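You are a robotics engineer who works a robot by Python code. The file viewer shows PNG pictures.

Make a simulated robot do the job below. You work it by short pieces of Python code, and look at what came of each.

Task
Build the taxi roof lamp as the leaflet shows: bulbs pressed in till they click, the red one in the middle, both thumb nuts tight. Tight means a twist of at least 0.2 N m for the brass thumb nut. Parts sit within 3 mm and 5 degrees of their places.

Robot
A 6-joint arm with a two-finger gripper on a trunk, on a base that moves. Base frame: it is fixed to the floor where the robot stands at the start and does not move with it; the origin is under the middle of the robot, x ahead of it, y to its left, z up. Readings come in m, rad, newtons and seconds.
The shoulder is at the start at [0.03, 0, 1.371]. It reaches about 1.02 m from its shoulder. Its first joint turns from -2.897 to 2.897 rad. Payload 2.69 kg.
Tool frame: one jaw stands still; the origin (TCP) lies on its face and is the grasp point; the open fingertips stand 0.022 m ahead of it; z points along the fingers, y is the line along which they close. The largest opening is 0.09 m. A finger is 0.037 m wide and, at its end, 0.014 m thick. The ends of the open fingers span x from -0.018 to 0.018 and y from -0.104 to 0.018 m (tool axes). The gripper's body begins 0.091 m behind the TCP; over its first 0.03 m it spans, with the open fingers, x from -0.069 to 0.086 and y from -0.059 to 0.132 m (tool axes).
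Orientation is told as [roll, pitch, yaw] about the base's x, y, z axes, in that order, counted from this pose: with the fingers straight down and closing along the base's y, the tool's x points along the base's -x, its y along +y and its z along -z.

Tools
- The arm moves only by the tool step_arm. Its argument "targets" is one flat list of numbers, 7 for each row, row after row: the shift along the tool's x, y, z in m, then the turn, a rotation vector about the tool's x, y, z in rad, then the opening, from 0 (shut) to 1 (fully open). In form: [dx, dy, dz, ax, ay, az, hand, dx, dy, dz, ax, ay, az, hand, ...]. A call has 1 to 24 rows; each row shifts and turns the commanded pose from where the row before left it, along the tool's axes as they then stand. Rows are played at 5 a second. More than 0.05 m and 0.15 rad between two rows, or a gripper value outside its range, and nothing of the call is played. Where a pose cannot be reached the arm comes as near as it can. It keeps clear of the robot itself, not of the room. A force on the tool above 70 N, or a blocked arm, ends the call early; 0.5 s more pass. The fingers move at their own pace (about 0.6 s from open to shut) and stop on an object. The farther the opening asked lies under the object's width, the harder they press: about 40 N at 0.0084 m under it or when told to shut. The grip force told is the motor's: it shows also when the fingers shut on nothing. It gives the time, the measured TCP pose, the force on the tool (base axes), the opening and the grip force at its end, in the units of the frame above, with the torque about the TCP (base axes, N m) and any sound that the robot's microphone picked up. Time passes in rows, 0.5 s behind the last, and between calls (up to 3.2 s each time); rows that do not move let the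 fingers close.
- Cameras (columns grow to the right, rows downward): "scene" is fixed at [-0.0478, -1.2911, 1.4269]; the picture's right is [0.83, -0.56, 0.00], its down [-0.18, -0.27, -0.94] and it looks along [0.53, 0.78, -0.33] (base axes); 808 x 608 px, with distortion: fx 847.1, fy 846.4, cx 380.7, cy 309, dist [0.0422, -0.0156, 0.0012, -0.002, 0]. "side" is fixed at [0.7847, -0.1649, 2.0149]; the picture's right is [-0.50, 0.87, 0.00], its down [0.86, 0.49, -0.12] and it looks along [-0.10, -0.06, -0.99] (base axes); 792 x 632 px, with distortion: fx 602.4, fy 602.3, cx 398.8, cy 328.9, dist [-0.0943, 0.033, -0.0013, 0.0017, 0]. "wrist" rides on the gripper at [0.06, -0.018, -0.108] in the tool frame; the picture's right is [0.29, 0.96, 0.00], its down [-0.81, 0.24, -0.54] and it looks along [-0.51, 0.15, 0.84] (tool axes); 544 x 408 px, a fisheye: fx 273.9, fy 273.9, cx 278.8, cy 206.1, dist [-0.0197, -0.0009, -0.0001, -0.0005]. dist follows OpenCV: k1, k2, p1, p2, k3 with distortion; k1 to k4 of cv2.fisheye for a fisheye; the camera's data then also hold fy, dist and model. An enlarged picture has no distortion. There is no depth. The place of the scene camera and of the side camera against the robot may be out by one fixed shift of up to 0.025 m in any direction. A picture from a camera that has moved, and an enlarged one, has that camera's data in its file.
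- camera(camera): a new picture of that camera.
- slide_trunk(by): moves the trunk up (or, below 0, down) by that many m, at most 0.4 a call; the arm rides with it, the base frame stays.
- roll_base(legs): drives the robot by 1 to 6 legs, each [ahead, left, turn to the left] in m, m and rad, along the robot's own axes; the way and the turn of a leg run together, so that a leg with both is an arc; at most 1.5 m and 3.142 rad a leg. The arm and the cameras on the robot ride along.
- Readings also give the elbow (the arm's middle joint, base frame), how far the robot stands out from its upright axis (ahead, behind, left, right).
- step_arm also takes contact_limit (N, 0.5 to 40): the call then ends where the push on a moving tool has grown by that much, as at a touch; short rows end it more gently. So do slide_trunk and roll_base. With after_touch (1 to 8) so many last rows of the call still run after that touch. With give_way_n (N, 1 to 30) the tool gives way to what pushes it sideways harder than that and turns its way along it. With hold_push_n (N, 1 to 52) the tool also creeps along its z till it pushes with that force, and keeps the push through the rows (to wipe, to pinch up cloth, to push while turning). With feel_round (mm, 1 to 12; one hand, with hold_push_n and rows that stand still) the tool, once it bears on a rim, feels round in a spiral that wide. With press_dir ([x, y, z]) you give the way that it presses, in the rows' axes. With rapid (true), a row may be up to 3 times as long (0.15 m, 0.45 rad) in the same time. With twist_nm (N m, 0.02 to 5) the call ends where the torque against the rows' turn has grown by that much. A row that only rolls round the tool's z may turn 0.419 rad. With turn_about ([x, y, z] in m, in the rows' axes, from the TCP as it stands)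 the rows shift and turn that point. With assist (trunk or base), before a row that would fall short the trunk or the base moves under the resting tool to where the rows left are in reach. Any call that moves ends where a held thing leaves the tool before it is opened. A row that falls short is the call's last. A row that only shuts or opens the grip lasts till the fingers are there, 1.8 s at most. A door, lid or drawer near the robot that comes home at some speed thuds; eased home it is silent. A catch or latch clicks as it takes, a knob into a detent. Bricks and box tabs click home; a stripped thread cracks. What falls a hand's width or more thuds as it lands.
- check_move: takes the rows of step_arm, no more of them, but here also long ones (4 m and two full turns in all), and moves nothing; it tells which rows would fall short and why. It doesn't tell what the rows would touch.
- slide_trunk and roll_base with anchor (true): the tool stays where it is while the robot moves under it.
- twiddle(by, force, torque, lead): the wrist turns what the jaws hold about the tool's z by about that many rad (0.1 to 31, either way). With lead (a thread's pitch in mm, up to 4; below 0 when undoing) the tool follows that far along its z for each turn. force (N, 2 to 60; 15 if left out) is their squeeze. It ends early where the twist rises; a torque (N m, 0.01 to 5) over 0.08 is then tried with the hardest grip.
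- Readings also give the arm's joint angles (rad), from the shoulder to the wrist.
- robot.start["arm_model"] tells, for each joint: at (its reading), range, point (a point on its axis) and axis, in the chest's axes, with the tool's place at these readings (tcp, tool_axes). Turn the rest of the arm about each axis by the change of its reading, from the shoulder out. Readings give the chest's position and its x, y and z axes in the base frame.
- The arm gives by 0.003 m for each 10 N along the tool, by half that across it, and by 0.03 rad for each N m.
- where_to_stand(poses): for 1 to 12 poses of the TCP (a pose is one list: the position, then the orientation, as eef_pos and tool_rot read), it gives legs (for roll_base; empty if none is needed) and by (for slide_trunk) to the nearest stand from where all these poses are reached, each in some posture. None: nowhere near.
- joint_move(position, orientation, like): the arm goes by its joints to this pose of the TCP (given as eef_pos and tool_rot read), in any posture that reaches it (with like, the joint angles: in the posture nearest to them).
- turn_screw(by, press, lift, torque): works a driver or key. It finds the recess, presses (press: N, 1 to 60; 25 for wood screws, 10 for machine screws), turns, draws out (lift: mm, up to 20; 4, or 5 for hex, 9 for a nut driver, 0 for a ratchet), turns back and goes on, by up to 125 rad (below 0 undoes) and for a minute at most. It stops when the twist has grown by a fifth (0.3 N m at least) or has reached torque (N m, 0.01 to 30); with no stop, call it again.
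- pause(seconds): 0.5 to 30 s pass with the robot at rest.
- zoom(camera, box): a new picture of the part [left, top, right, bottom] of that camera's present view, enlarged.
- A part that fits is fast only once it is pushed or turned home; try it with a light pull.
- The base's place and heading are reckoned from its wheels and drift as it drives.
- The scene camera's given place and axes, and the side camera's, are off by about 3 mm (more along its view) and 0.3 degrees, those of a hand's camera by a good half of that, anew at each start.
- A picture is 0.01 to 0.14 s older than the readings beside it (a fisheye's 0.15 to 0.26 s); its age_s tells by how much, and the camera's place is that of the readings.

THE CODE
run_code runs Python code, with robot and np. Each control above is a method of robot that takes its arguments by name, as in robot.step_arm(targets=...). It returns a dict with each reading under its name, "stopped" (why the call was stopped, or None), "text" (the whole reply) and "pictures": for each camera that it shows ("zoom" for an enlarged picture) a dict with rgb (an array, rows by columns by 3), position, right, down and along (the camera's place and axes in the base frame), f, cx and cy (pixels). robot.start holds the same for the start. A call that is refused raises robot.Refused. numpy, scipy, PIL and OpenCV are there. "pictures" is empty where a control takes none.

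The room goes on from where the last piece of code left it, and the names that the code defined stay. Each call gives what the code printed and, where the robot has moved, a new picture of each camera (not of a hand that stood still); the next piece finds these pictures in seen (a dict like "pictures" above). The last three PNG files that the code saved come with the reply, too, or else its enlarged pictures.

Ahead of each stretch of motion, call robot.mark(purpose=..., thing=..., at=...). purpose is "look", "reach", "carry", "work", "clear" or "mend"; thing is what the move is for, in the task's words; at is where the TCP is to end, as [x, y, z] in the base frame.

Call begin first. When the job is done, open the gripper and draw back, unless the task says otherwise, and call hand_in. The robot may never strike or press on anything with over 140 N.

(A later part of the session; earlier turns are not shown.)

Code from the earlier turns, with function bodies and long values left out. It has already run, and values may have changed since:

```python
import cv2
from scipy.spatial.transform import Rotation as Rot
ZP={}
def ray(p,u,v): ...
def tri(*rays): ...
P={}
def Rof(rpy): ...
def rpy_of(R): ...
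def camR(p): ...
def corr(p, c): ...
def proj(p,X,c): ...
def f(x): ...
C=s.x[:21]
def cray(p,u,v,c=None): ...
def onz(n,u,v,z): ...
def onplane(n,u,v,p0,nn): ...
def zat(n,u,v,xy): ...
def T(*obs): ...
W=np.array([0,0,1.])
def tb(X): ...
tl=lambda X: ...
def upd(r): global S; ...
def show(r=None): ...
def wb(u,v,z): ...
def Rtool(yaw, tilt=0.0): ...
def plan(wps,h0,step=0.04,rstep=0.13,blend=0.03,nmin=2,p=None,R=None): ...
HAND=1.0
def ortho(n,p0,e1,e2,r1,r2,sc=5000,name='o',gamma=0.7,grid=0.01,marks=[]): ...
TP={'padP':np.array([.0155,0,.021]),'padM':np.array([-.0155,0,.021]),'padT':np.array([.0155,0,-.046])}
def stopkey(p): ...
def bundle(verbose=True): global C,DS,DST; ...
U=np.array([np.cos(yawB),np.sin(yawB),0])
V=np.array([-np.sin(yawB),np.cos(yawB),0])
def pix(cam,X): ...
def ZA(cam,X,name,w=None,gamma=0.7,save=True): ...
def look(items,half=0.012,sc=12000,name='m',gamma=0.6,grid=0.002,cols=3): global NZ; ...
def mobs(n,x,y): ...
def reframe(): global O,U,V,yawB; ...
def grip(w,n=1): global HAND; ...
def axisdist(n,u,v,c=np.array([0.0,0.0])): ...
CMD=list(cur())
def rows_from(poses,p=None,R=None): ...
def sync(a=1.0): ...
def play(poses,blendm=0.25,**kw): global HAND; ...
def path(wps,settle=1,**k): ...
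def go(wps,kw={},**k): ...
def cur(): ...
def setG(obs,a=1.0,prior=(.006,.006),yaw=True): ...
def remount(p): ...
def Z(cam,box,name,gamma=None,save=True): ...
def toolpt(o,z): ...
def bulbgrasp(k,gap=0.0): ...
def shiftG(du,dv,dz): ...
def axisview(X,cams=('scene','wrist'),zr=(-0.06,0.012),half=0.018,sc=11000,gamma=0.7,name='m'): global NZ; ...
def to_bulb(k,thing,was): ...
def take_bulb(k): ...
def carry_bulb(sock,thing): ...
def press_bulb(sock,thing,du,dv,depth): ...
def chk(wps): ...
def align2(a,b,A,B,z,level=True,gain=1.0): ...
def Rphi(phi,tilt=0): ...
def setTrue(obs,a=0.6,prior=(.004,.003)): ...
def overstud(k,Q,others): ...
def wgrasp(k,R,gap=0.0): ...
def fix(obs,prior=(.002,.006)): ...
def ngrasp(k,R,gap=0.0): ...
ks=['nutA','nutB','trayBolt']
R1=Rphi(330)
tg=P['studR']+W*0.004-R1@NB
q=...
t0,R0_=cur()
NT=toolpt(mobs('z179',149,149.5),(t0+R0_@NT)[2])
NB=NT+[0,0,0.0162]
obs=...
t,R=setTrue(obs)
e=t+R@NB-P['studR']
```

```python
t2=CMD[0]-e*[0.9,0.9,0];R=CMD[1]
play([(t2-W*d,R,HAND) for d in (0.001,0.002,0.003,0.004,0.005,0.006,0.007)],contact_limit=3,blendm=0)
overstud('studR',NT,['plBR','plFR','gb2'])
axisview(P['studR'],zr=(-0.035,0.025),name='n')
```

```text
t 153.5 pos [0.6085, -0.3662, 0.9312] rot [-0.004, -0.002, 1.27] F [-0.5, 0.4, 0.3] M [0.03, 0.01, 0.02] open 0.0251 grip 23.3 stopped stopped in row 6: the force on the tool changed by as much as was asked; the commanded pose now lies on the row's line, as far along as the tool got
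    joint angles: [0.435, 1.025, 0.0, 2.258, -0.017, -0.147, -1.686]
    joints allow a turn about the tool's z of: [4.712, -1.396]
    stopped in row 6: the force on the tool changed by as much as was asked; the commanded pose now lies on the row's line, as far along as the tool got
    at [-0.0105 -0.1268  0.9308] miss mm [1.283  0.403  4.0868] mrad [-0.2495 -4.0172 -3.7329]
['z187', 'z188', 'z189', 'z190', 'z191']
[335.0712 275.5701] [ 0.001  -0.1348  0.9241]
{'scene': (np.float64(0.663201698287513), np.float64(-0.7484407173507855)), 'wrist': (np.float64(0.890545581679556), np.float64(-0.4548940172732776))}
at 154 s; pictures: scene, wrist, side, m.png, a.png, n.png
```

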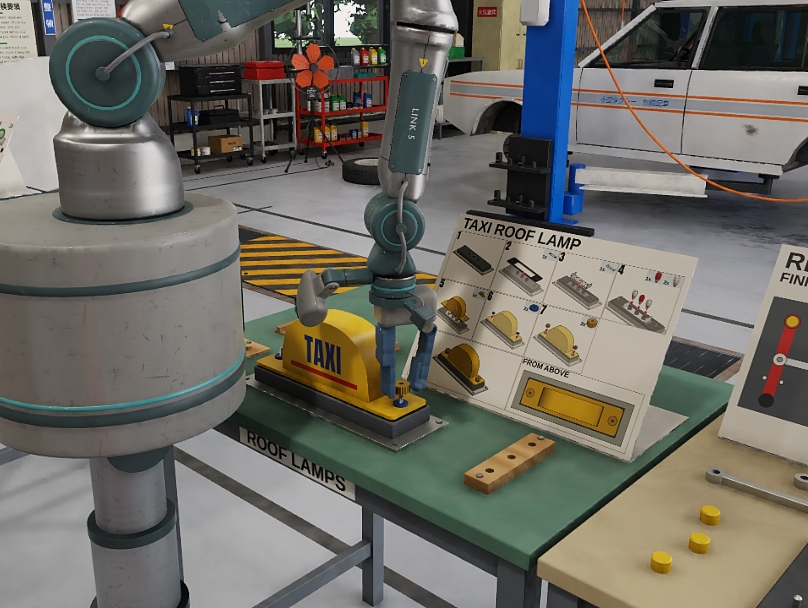

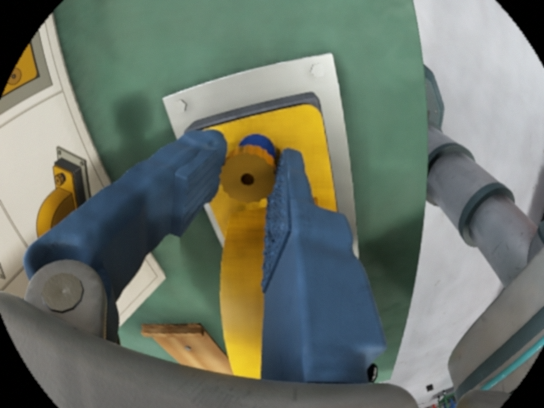

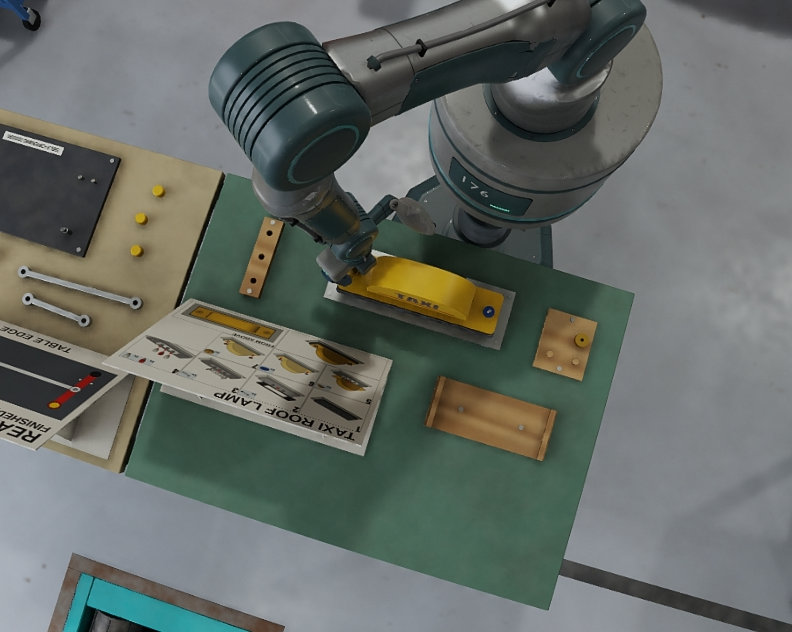

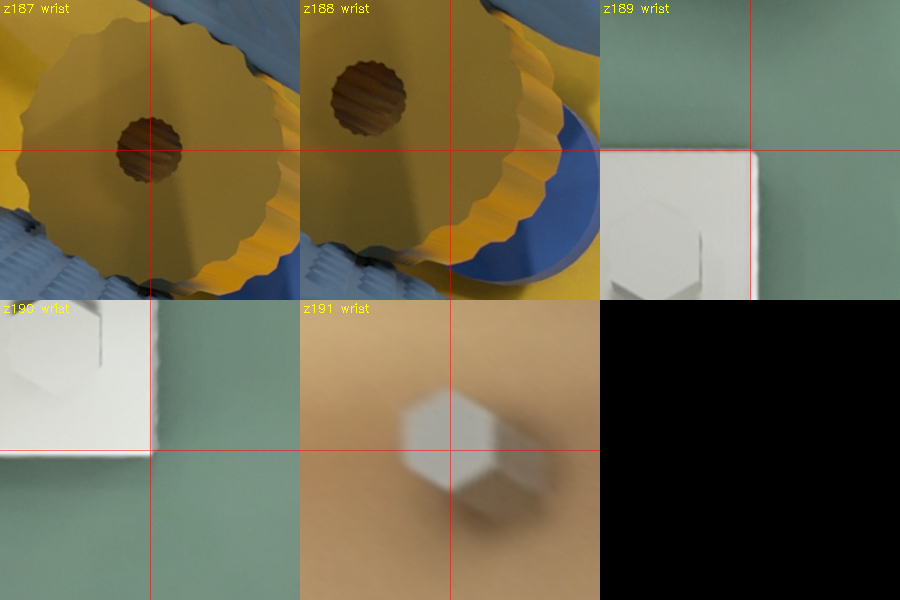

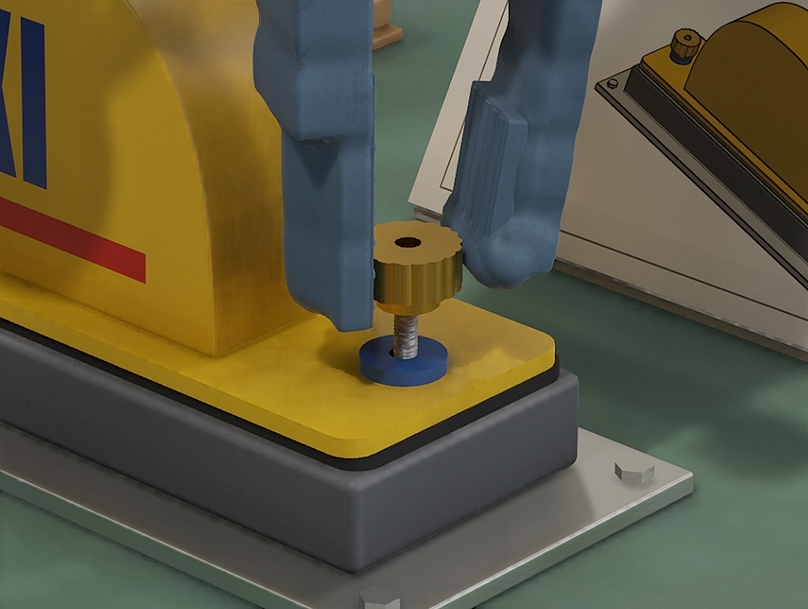

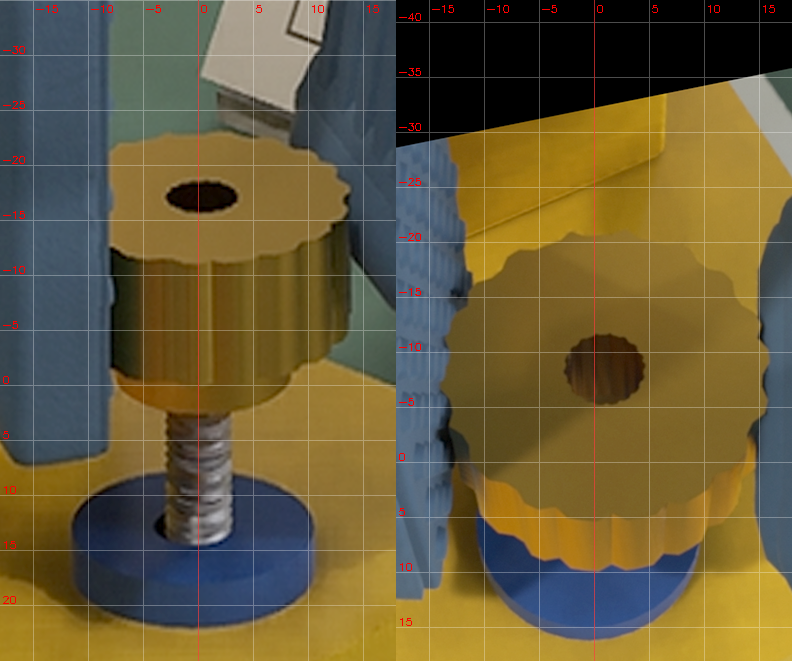

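```python
obs=[(P['plBR'],mobs('z189',757,151)),(P['plFR'],mobs('z190',154,456)),(P['gb2'],mobs('z191',448,439)),(NT,('a',407.3,242.3))]
t,R=setTrue(obs);e=t+R@NB-P['studR'];print(e@U,e@V,e[2],'z axis',R[:,2]@U,R[:,2]@V)
robot.mark(purpose='work',thing='brass thumb nut',at=list(t-W*0.013))
t2=CMD[0]-e*[0.9,0.9,0];R=CMD[1]
play([(t2,R,HAND),(t2-W*(e[2]+0.0004),R,HAND),(t2-W*(e[2]+0.0012),R,HAND)],blendm=0)
axisview(P['studR'],zr=(-0.035,0.025),name='n')
```

```text
fix dt(uvz) mm [ 0.3437  0.6024 -0.5026] dr mrad [-0.3347  0.3393  1.9739] cost 0.5
true [-0.0101 -0.1262  0.9303] cmd [-0.0105 -0.1268  0.9308]
0.0015036030750904766 0.0008608653913422072 4.255974621469871e-05 z axis 0.004124546339704743 -0.0006126437800963755
t 154.4 pos [0.6063, -0.3678, 0.9309] rot [-0.004, -0.002, 1.27] F [0.1, -0.1, -0.8] M [-0.06, 0.02, -0.05] open 0.0251 grip 23.8 stopped None
    joint angles: [0.44, 1.028, 0.0, 2.26, -0.016, -0.15, -1.693]
    joints allow a turn about the tool's z of: [4.712, -1.222]
    at [-0.0128 -0.1275  0.9302] miss mm [-1.2878 -0.5301  1.1436] mrad [-0. -0.  0.]
{'scene': (np.float64(0.663201698287513), np.float64(-0.7484407173507855)), 'wrist': (np.float64(0.877282681188589), np.float64(-0.4799740589725244))}
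at 154 s; pictures: scene, wrist, side, n.png
```

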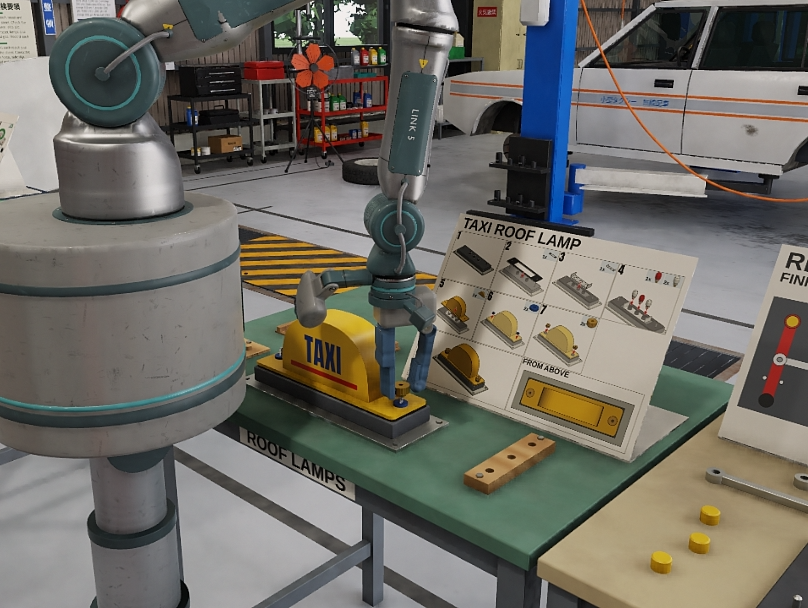

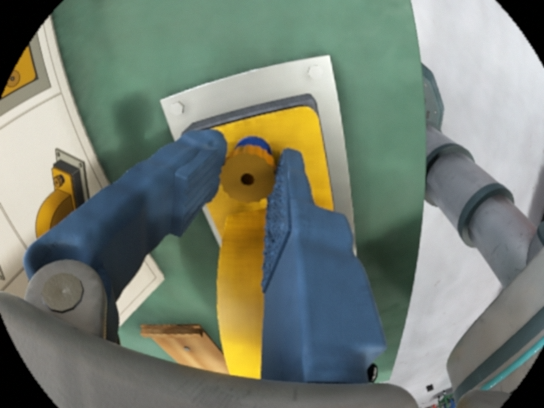

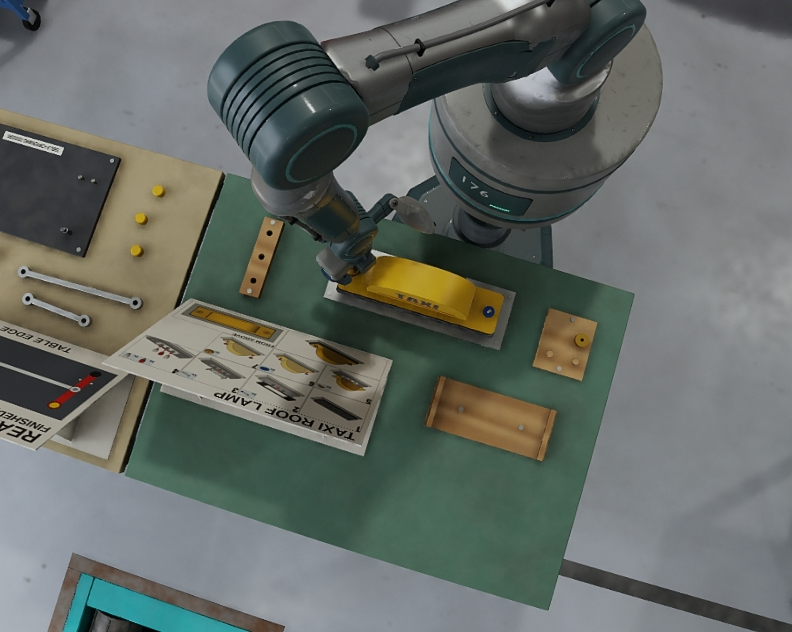

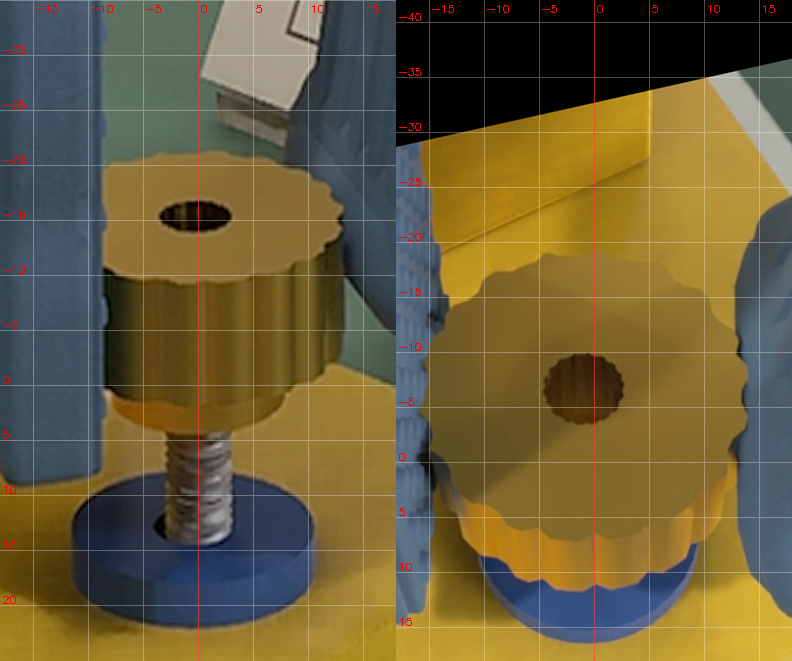

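```python
def turn(angs,dz=0.0,h=None,about=None,**kw):
    h=HAND if h is None else h;about=[float(NT[0]),float(NT[1]),0.] if about is None else about
    rows=[]
    for a in angs: rows+=[0,0,dz*a/(2*np.pi),0,0,float(a),h]
    r=upd(robot.step_arm(targets=rows,turn_about=about,**kw));show(r)
    t,R=CMD;c=t+R@np.array(about);R2=R@Rot.from_euler('z',sum(angs)).as_matrix()
    CMD[0],CMD[1]=c-R2@np.array(about)+R[:,2]*dz*sum(angs)/(2*np.pi),R2
    if r['stopped']: sync()
    if 'hold_push_n' in kw: CMD[0][2]=cur()[0][2]
    where();return r
def where():
    t,R=cur();phi=np.degrees(np.arctan2(-R[:,1]@V,-R[:,1]@U))%360
    print('    phi %.1f'%phi,'nut axis by reading',tb(t+R@NT),'tilt',R[:,2]@U,R[:,2]@V);return phi
turn([0,0,0.1,0.2]+[0.26]*10+[0.15,0.05],hold_push_n=4,twist_nm=0.2)
axisview(P['studR'],zr=(-0.035,0.025),name='n');ZA('scene',P['studR'],'a',None,0.7);
```

```text
Traceback (most recent call last):
  File "code89", line 15, in <module>
    turn([0,0,0.1,0.2]+[0.26]*10+[0.15,0.05],hold_push_n=4,twist_nm=0.2)
    ~~~~^^^^^^^^^^^^^^^^^^^^^^^^^^^^^^^^^^^^^^^^^^^^^^^^^^^^^^^^^^^^^^^^
  File "code89", line 6, in turn
    r=upd(robot.step_arm(targets=rows,turn_about=about,**kw));show(r)
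          ~~~~~~~~~~~~~~^^^^^^^^^^^^^^^^^^^^^^^^^^^^^^^^^^^^
Refused: row 4 steps farther than a row can; nothing moved
at 154 s; pictures: scene, wrist, side
```

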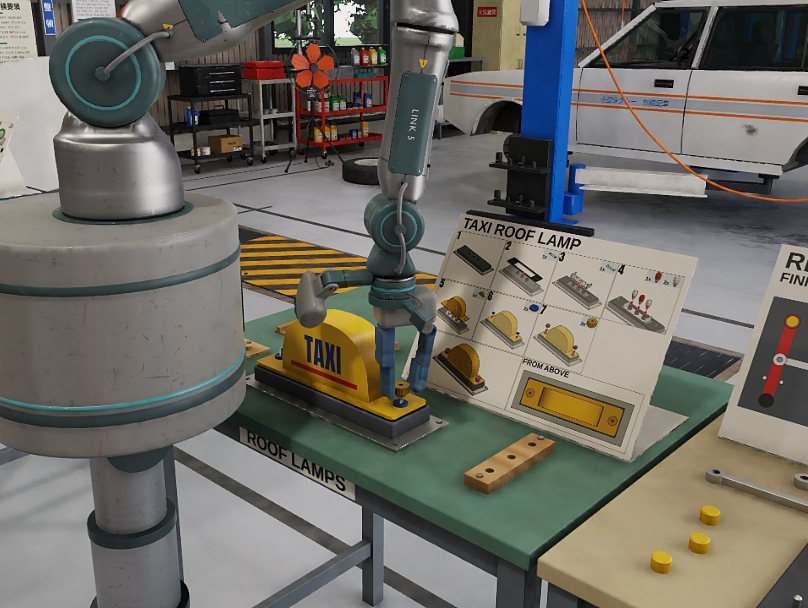

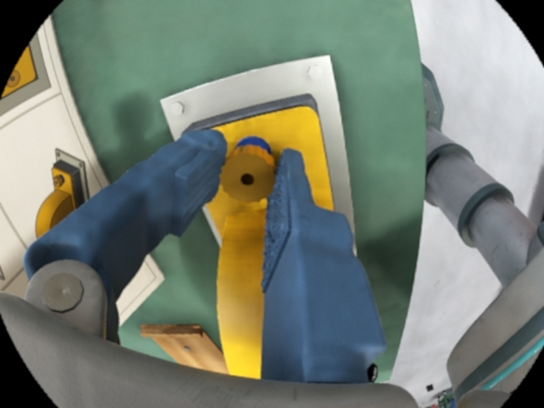

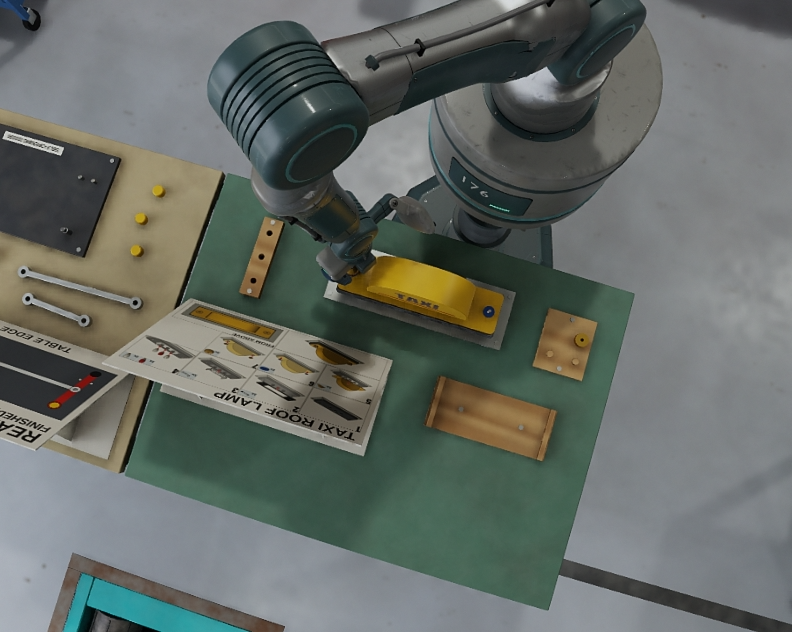

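```python
turn([0,0,0.08]+[0.148]*20+[0.06],hold_push_n=4,twist_nm=0.2)
axisview(P['studR'],zr=(-0.035,0.025),name='n');ZA('scene',P['studR'],'a',None,0.7);
```

```text
t 159.6 pos [0.6311, -0.375, 0.9221] rot [-0.001, 0.001, -1.828] F [-2.4, 3.9, 3.2] M [0.16, 0.06, -0.03] open 0.024 grip 18.8 stopped None
    joint angles: [0.431, 1.051, 0.0, 2.175, 0.0, -0.086, 1.398]
    joints allow a turn about the tool's z of: [1.571, -4.538]
    phi 152.3 nut axis by reading [-0.002  -0.1327  0.9147] tilt -0.0004196150777163008 0.0013505263862239906
{'scene': (np.float64(0.663201698287513), np.float64(-0.7484407173507855)), 'wrist': (np.float64(-0.923866347456444), np.float64(0.3827152623524295))}
at 160 s; pictures: scene, wrist, side, n.png, a.png
```

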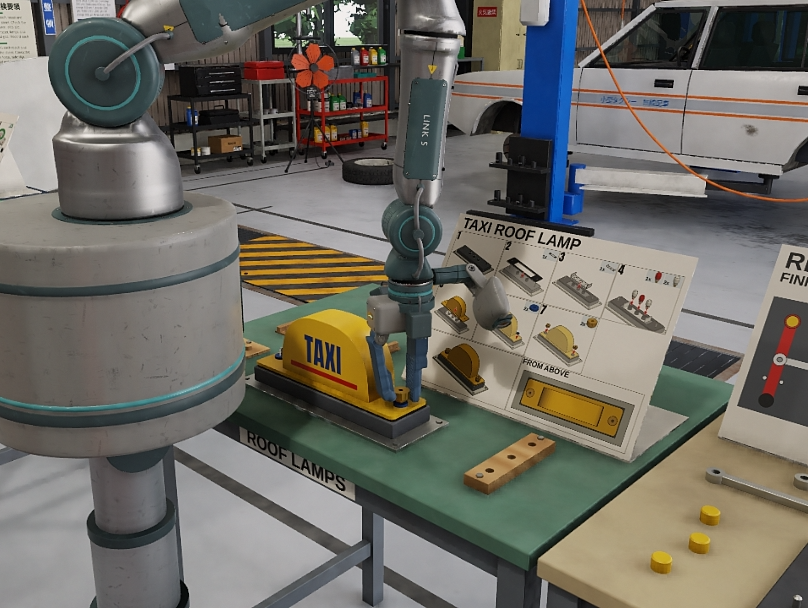

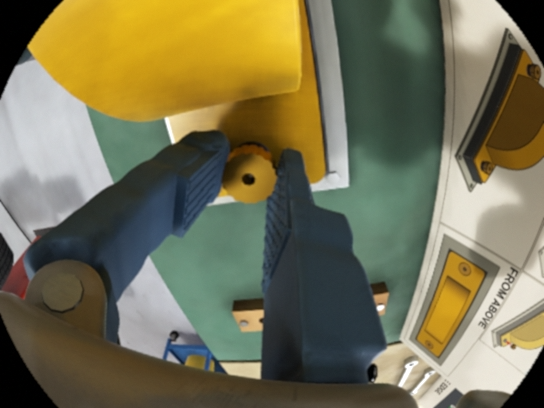

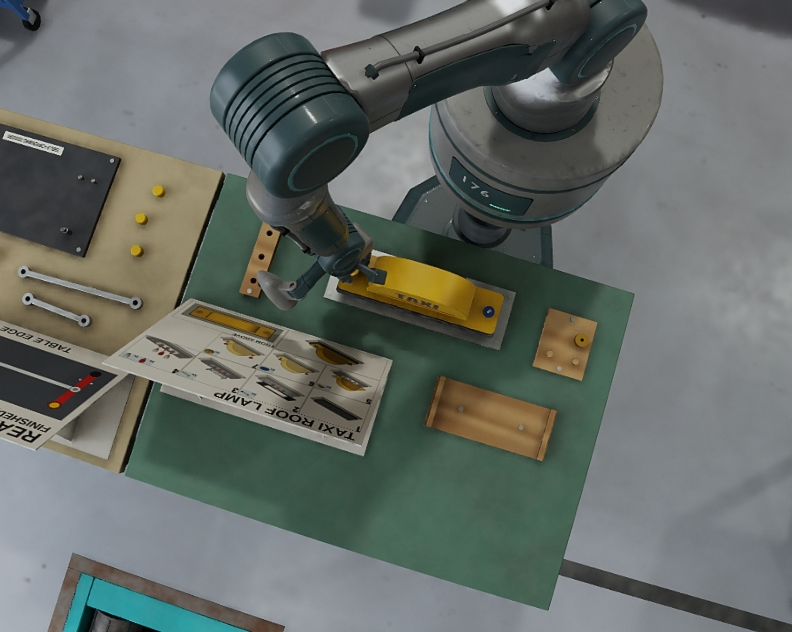

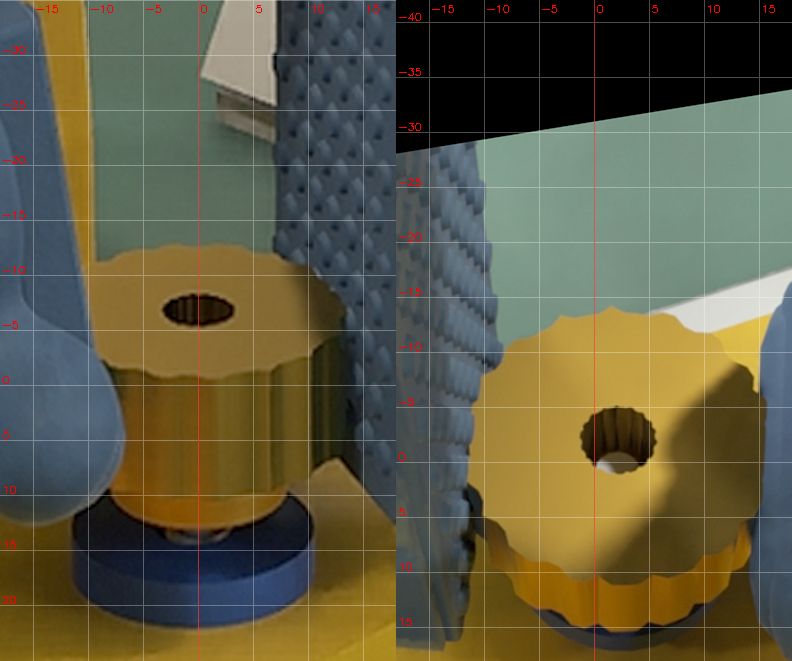

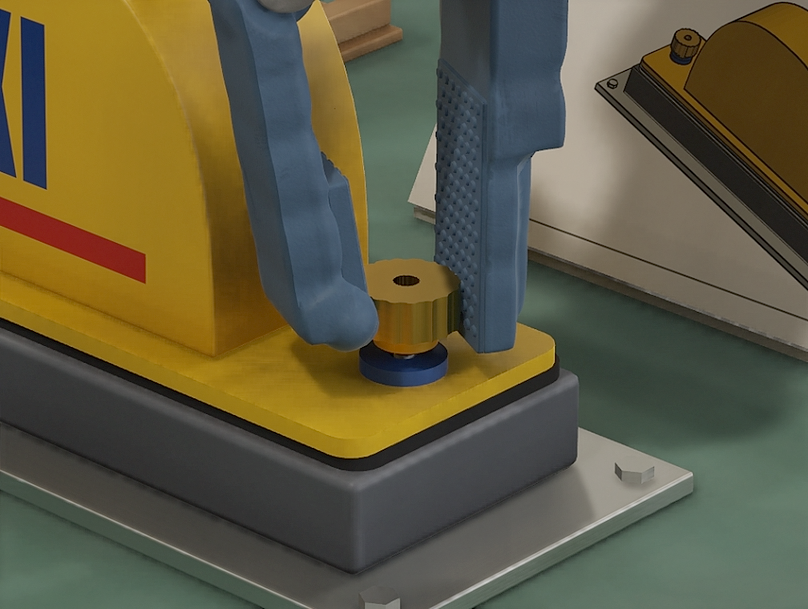

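```python
def nutfix(k,obs_w,ztop):
    """true TCP from the nut's hole (on the stud's axis at height ztop) and the hand's height"""
    t,R=cur();X=onz(*obs_w,ztop);d=(P[k]-X)*[1,1,0];return t+d
t,R=cur();ztop=P['studR'][2]+0.0068
print(look([('wrist',P['studR']*[1,1,0]+W*ztop),('wrist',P['plBR']),('wrist',P['bb1'])],half=0.015,sc=10000,gamma=0.7))
print(proj(ZP['a'],t+R@TP['padM'],C),tb(CMD[0]),tb(t))
```

```text
['z198', 'z199', 'z200']
[468.9691 350.8006] [ 0.0117 -0.1424  0.9214] [ 0.0098 -0.1401  0.9214]
at 160 s; pictures: m.png
```

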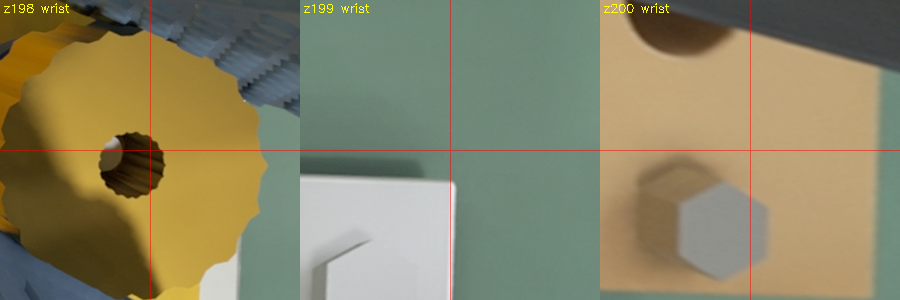

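```python
r=robot.camera(camera='wrist');print(r['text'])
obs=[(P['studR']*[1,1,0]+W*ztop,mobs('z198',132,164.5)),(P['plBR'],mobs('z199',455,182)),(P['bb1'],mobs('z200',723,231)),(TP['padM'],('a',478,352))]
t,R=fix(obs,(.004,.03));print(tb(t),rpy_of(R),R.T@(P['studR']*[1,1,0]+W*ztop-t))
```

```text
taken
fix dt(uvz) mm [ 1.5735 -1.4538 -0.2551] dr mrad [ 1.8539 -2.7023 34.4608] cost 3.2
[ 0.0114 -0.1416  0.9212] [ 0.0006  0.0039 -1.7979] [ 0.0009 -0.0132  0.007 ]
at 160 s; pictures: none, as the robot has not moved
```

```python
def npose(k,phi,z,off=0.0132):
    R=Rphi(phi);return P[k]*[1,1,0]+W*z+R[:,1]*off,R
def regrip(k,phi0,phi1,z0,z1,w=0.0205):
    ho=0.032/0.09;n=int(np.ceil(abs(np.radians(phi1-phi0))/0.145))
    t,R=CMD
    q=[(t+W*0.0008,R,ho),(*npose(k,phi0,z0,0.0162),ho)]
    q+=[(*npose(k,phi0+(phi1-phi0)*i/n,z0+(z1-z0)*i/n,0.0162),ho) for i in range(1,n+1)]
    q+=[(*npose(k,phi1,z1,0.0136),ho),(*npose(k,phi1,z1,0.0134),w/0.09),(*npose(k,phi1,z1,0.0134),w/0.09)]
    return play(q,blendm=0)
CMD[0][2]=0.9202
regrip('studR',152.3,246,0.9208,0.9192);where()
axisview(P['studR'],zr=(-0.035,0.025),name='n');ZA('scene',P['studR'],'a',None,0.7);
```

```text
t 164.3 pos [0.6217, -0.3593, 0.9195] rot [0.005, 0.002, -0.185] F [-0.2, 1.0, 1.2] M [0.09, 0.0, -0.03] open 0.0247 grip 16.2 stopped None
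    joint angles: [0.405, 1.056, 0.0, 2.215, -0.04, -0.127, -0.176]
    joints allow a turn about the tool's z of: [3.142, -2.793]
    at [ 0.0042 -0.1227  0.9188] miss mm [-1.1946  0.0674 -0.3579] mrad [ 5.3819 -0.1879  6.9278]
    phi 246.4 nut axis by reading [-0.0024 -0.1349  0.912 ] tilt 0.00016929630809586746 0.0053824738824319795
{'scene': (np.float64(0.663201698287513), np.float64(-0.7484407173507855)), 'wrist': (np.float64(-0.33479838208753454), np.float64(-0.9422897873539589))}
at 164 s; pictures: scene, wrist, side, n.png, a.png
```

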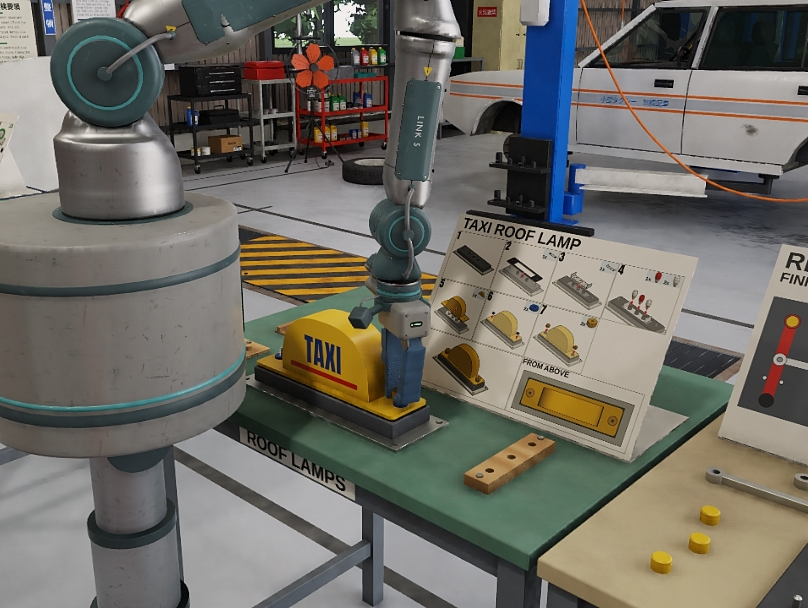

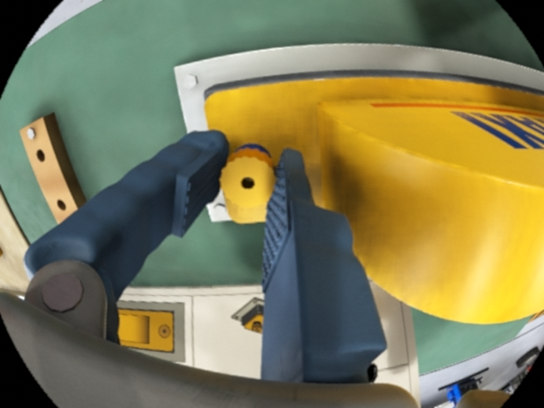

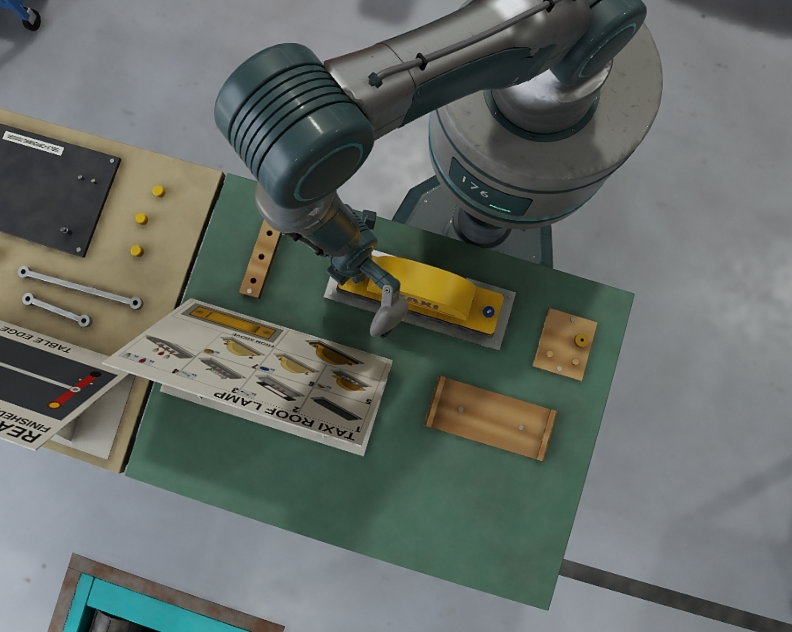

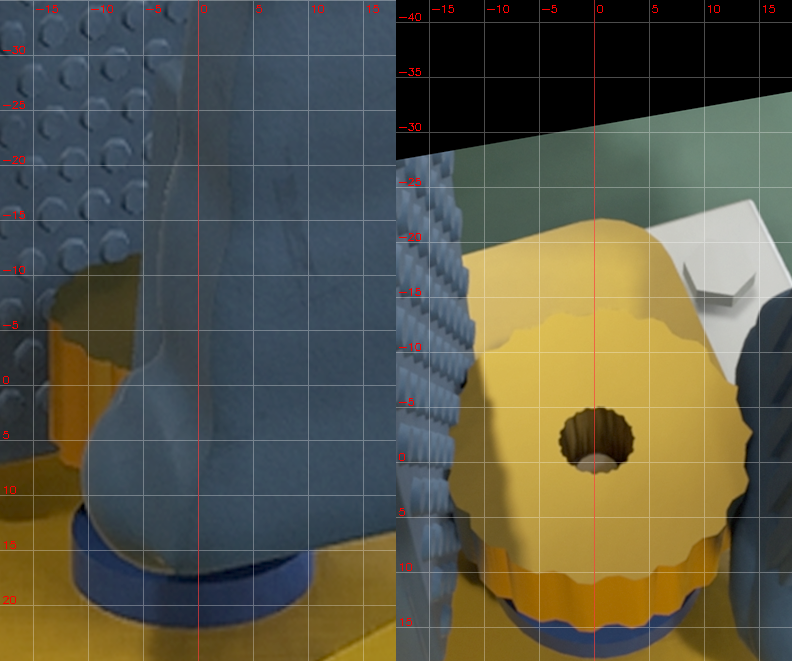

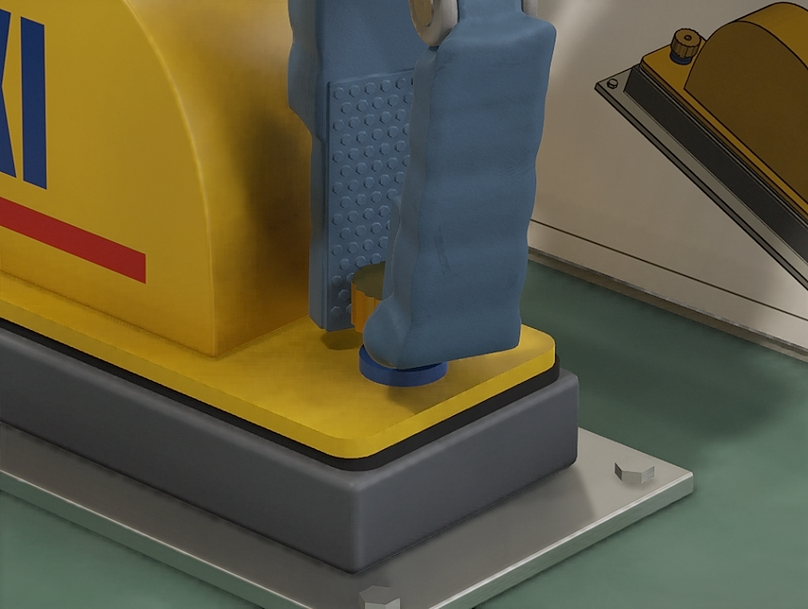

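```python
r=upd(robot.twiddle(by=1.7,force=15,torque=0.3,lead=1.0));print(r['text']);where();print(tb(cur()[0]))
axisview(P['studR'],zr=(-0.035,0.025),name='n');ZA('scene',P['studR'],'a',None,0.7);
```

```text
clock: 169.1
eef_pos: [0.6326, -0.3735, 0.9202]
tool_rot: [0.002, -0.002, -1.888]
ft_force: [4.3, -0.1, -1.0]
mean force: [1.42, -4.17, -1.66]
torque: [0.02, -0.04, 0.01]
opening: 0.0381
grip_force: 0.1
joint angles: [0.424, 1.052, 0.0, 2.182, 0.012, -0.101, 1.454]
elbow: [0.622, -0.368, 1.5377]
trunk travel left (down, up): [-0.439, 0.101]
robot x, y, heading: [0.252, -0.2153, 0.005]
stands out: [0.503, 0.27, 0.27, 0.28]
chest position: [0.2589, -0.2189, 1.3691]
chest axes: [[1.0, 0.003, -0.0034], [-0.003, 1.0, 0.0013], [0.0034, -0.0013, 1.0]]
fingers rolled: 1.693
strokes: 2
    phi 148.8 nut axis by reading [ 0.0003 -0.1309  0.9127] tilt 0.000675755263528364 -0.002746511998370915
[ 0.0116 -0.139   0.9195]
{'scene': (np.float64(0.663201698287513), np.float64(-0.7484407173507855)), 'wrist': (np.float64(-0.8932037722728812), np.float64(0.4496521113010537))}
at 169 s; pictures: scene, wrist, side, n.png, a.png
```

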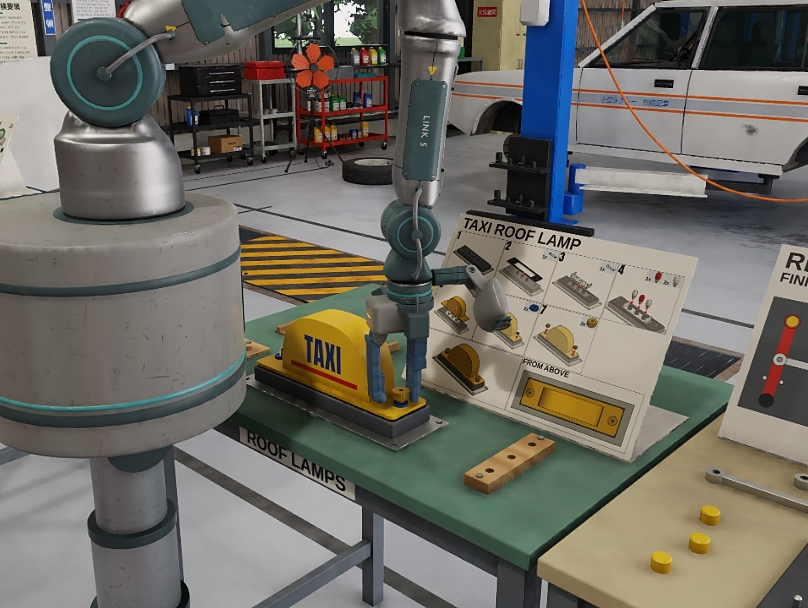

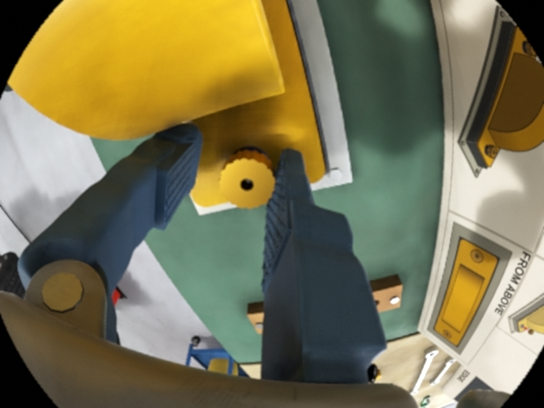

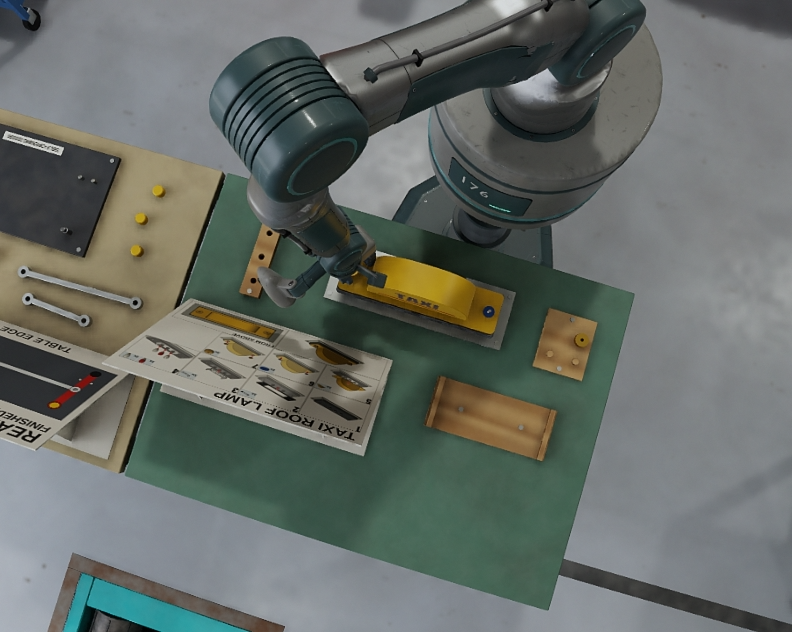

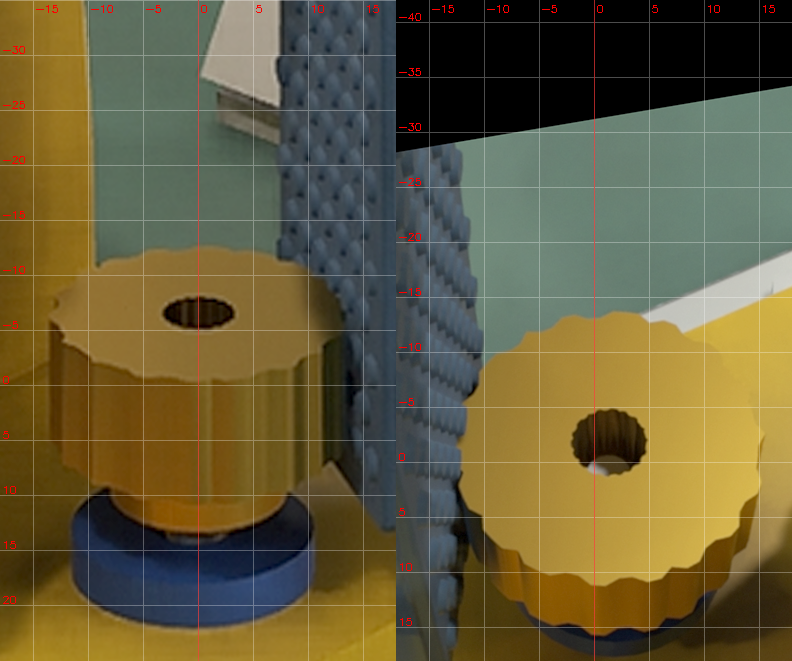

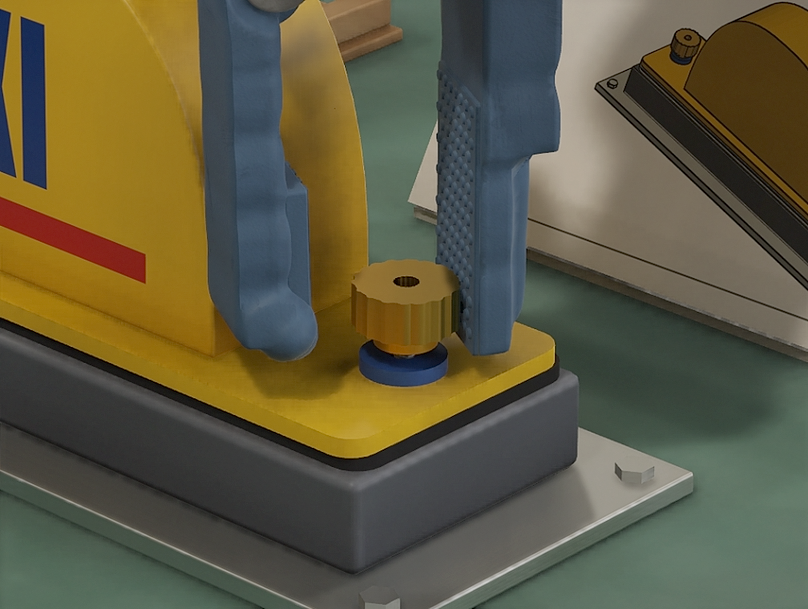

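```python
def blob(n,pct=None,frac=0.55):
    """centre of the nut's dark hole in a rectified patch"""
    X,half,sc,im,c=ZP[n]['ortho'];g=cv2.GaussianBlur(im.astype(np.float32).mean(2),(0,0),1.0)
    r=0.0032*sc;k=int(r*1.6)+2;yy,xx=np.mgrid[-k:k+1,-k:k+1];d=np.hypot(xx,yy)
    a=((d>r*1.08)&(d<r*1.4)).astype(np.float32);b=((d<r*0.95)&(d>r*0.6)).astype(np.float32)
    s=cv2.filter2D(g,-1,a/a.sum()-b/b.sum());m=int(half*sc*0.55);s[:m]=s[-m:]=-1e9;s[:,:m]=s[:,-m:]=-1e9
    w=np.clip(s-0.93*s.max(),0,None);y,x=np.mgrid[:s.shape[0],:s.shape[1]]
    return (w*x).sum()/w.sum(),(w*y).sum()/w.sum(),s.max()
def nutheight(k,z0):
    n=look([('scene',P[k]*[1,1,0]+W*z0)],half=0.012,sc=10000,gamma=0.6,name='n',cols=1)[0]
    x,y,q=blob(n);o=mobs(n,x,y);z=zat(*o,P[k]);print('    nut top z %.5f (x %.1f y %.1f q %.0f)'%(z,x,y,q));return z
def handxy(k,z):
    n=look([('wrist',P[k]*[1,1,0]+W*z)],half=0.012,sc=10000,gamma=0.7,cols=1)[0]
    x,y,q=blob(n);t=nutfix(k,mobs(n,x,y),z);_,R=cur()
    print('    hand',tb(t),'cmd',tb(CMD[0]),'nut in tool',R.T@(P[k]*[1,1,0]+W*z-t),'q %.0f'%q);return t
zt=nutheight('studR',0.914)
t=handxy('studR',zt)
print('washer top',zat('a',447,358,P['studR']))
```

```text
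nut top z 0.91389 (x 121.1 y 122.2 q 91)
    hand [ 0.0122 -0.1408  0.9195] cmd [ 0.0054 -0.1228  0.9192] nut in tool [-0.0014 -0.0135  0.0056] q 95
washer top 0.8932580059973995
at 169 s; pictures: n.png, m.png
```

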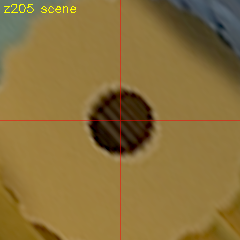

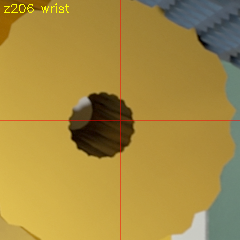

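```python
CMD[1]=Rphi(148.7);CMD[0]=t-CMD[1][:,1]*0.00065;CMD[0][2]=0.9192;HAND=0.038/0.09
NT=np.array([0,-0.0135,0.005])
def backstroke(k,phi0,phi1,z,w=0.0205,off=0.0158,dry=False):
    ho=0.0315/0.09;n=int(np.ceil(abs(np.radians(phi1-phi0))/0.148))
    t,R=CMD
    q=[(t,R,ho)] if HAND<ho-0.01 else []
    q+=[(*npose(k,phi0,z,off),ho)]
    q+=[(*npose(k,phi0+(phi1-phi0)*i/n,z,off),ho) for i in range(1,n+1)]
    if dry: print(robot.check_move(targets=rows_from(q[1::2]+q[-1:]))['text'].split('\n')[0]);return
    q2=[(*npose(k,phi1,z,0.0137),ho),(*npose(k,phi1,z,0.0135),w/0.09),(*npose(k,phi1,z,0.0135),w/0.09)]
    return play(q+q2,blendm=0)
def forward(ang,step=0.148,tw=0.15):
    n=int(np.ceil(ang/step));return turn([ang/n]*n,dz=0.001,twist_nm=tw)
backstroke('studR',148.7,352,0.9189,dry=True)
backstroke('studR',148.7,352,0.9189)
zt=nutheight('studR',zt);t=handxy('studR',zt);ZA('scene',P['studR'],'a',None,0.7);
```

```text
every row is in reach
t 176.0 pos [0.6075, -0.372, 0.9218] rot [0.007, -0.002, 1.66] F [5.8, 2.1, 0.3] M [0.01, 0.02, -0.05] open 0.0261 grip 23.7 stopped None
    joint angles: [0.452, 1.054, 0.0, 2.238, 0.0, -0.15, -2.108]
    joints allow a turn about the tool's z of: [5.061, -0.873]
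    at [-0.0125 -0.1319  0.9211] miss mm [0.9309 1.2507 2.2421] mrad [2.9485 6.6563 1.8908]
    nut top z 0.91390 (x 120.4 y 119.5 q 63)
    hand [-0.014  -0.133   0.9211] cmd [-0.0135 -0.1331  0.9189] nut in tool [ 0.0001 -0.0141  0.0071] q 48
at 176 s; pictures: scene, wrist, side, n.png, m.png, a.png
```

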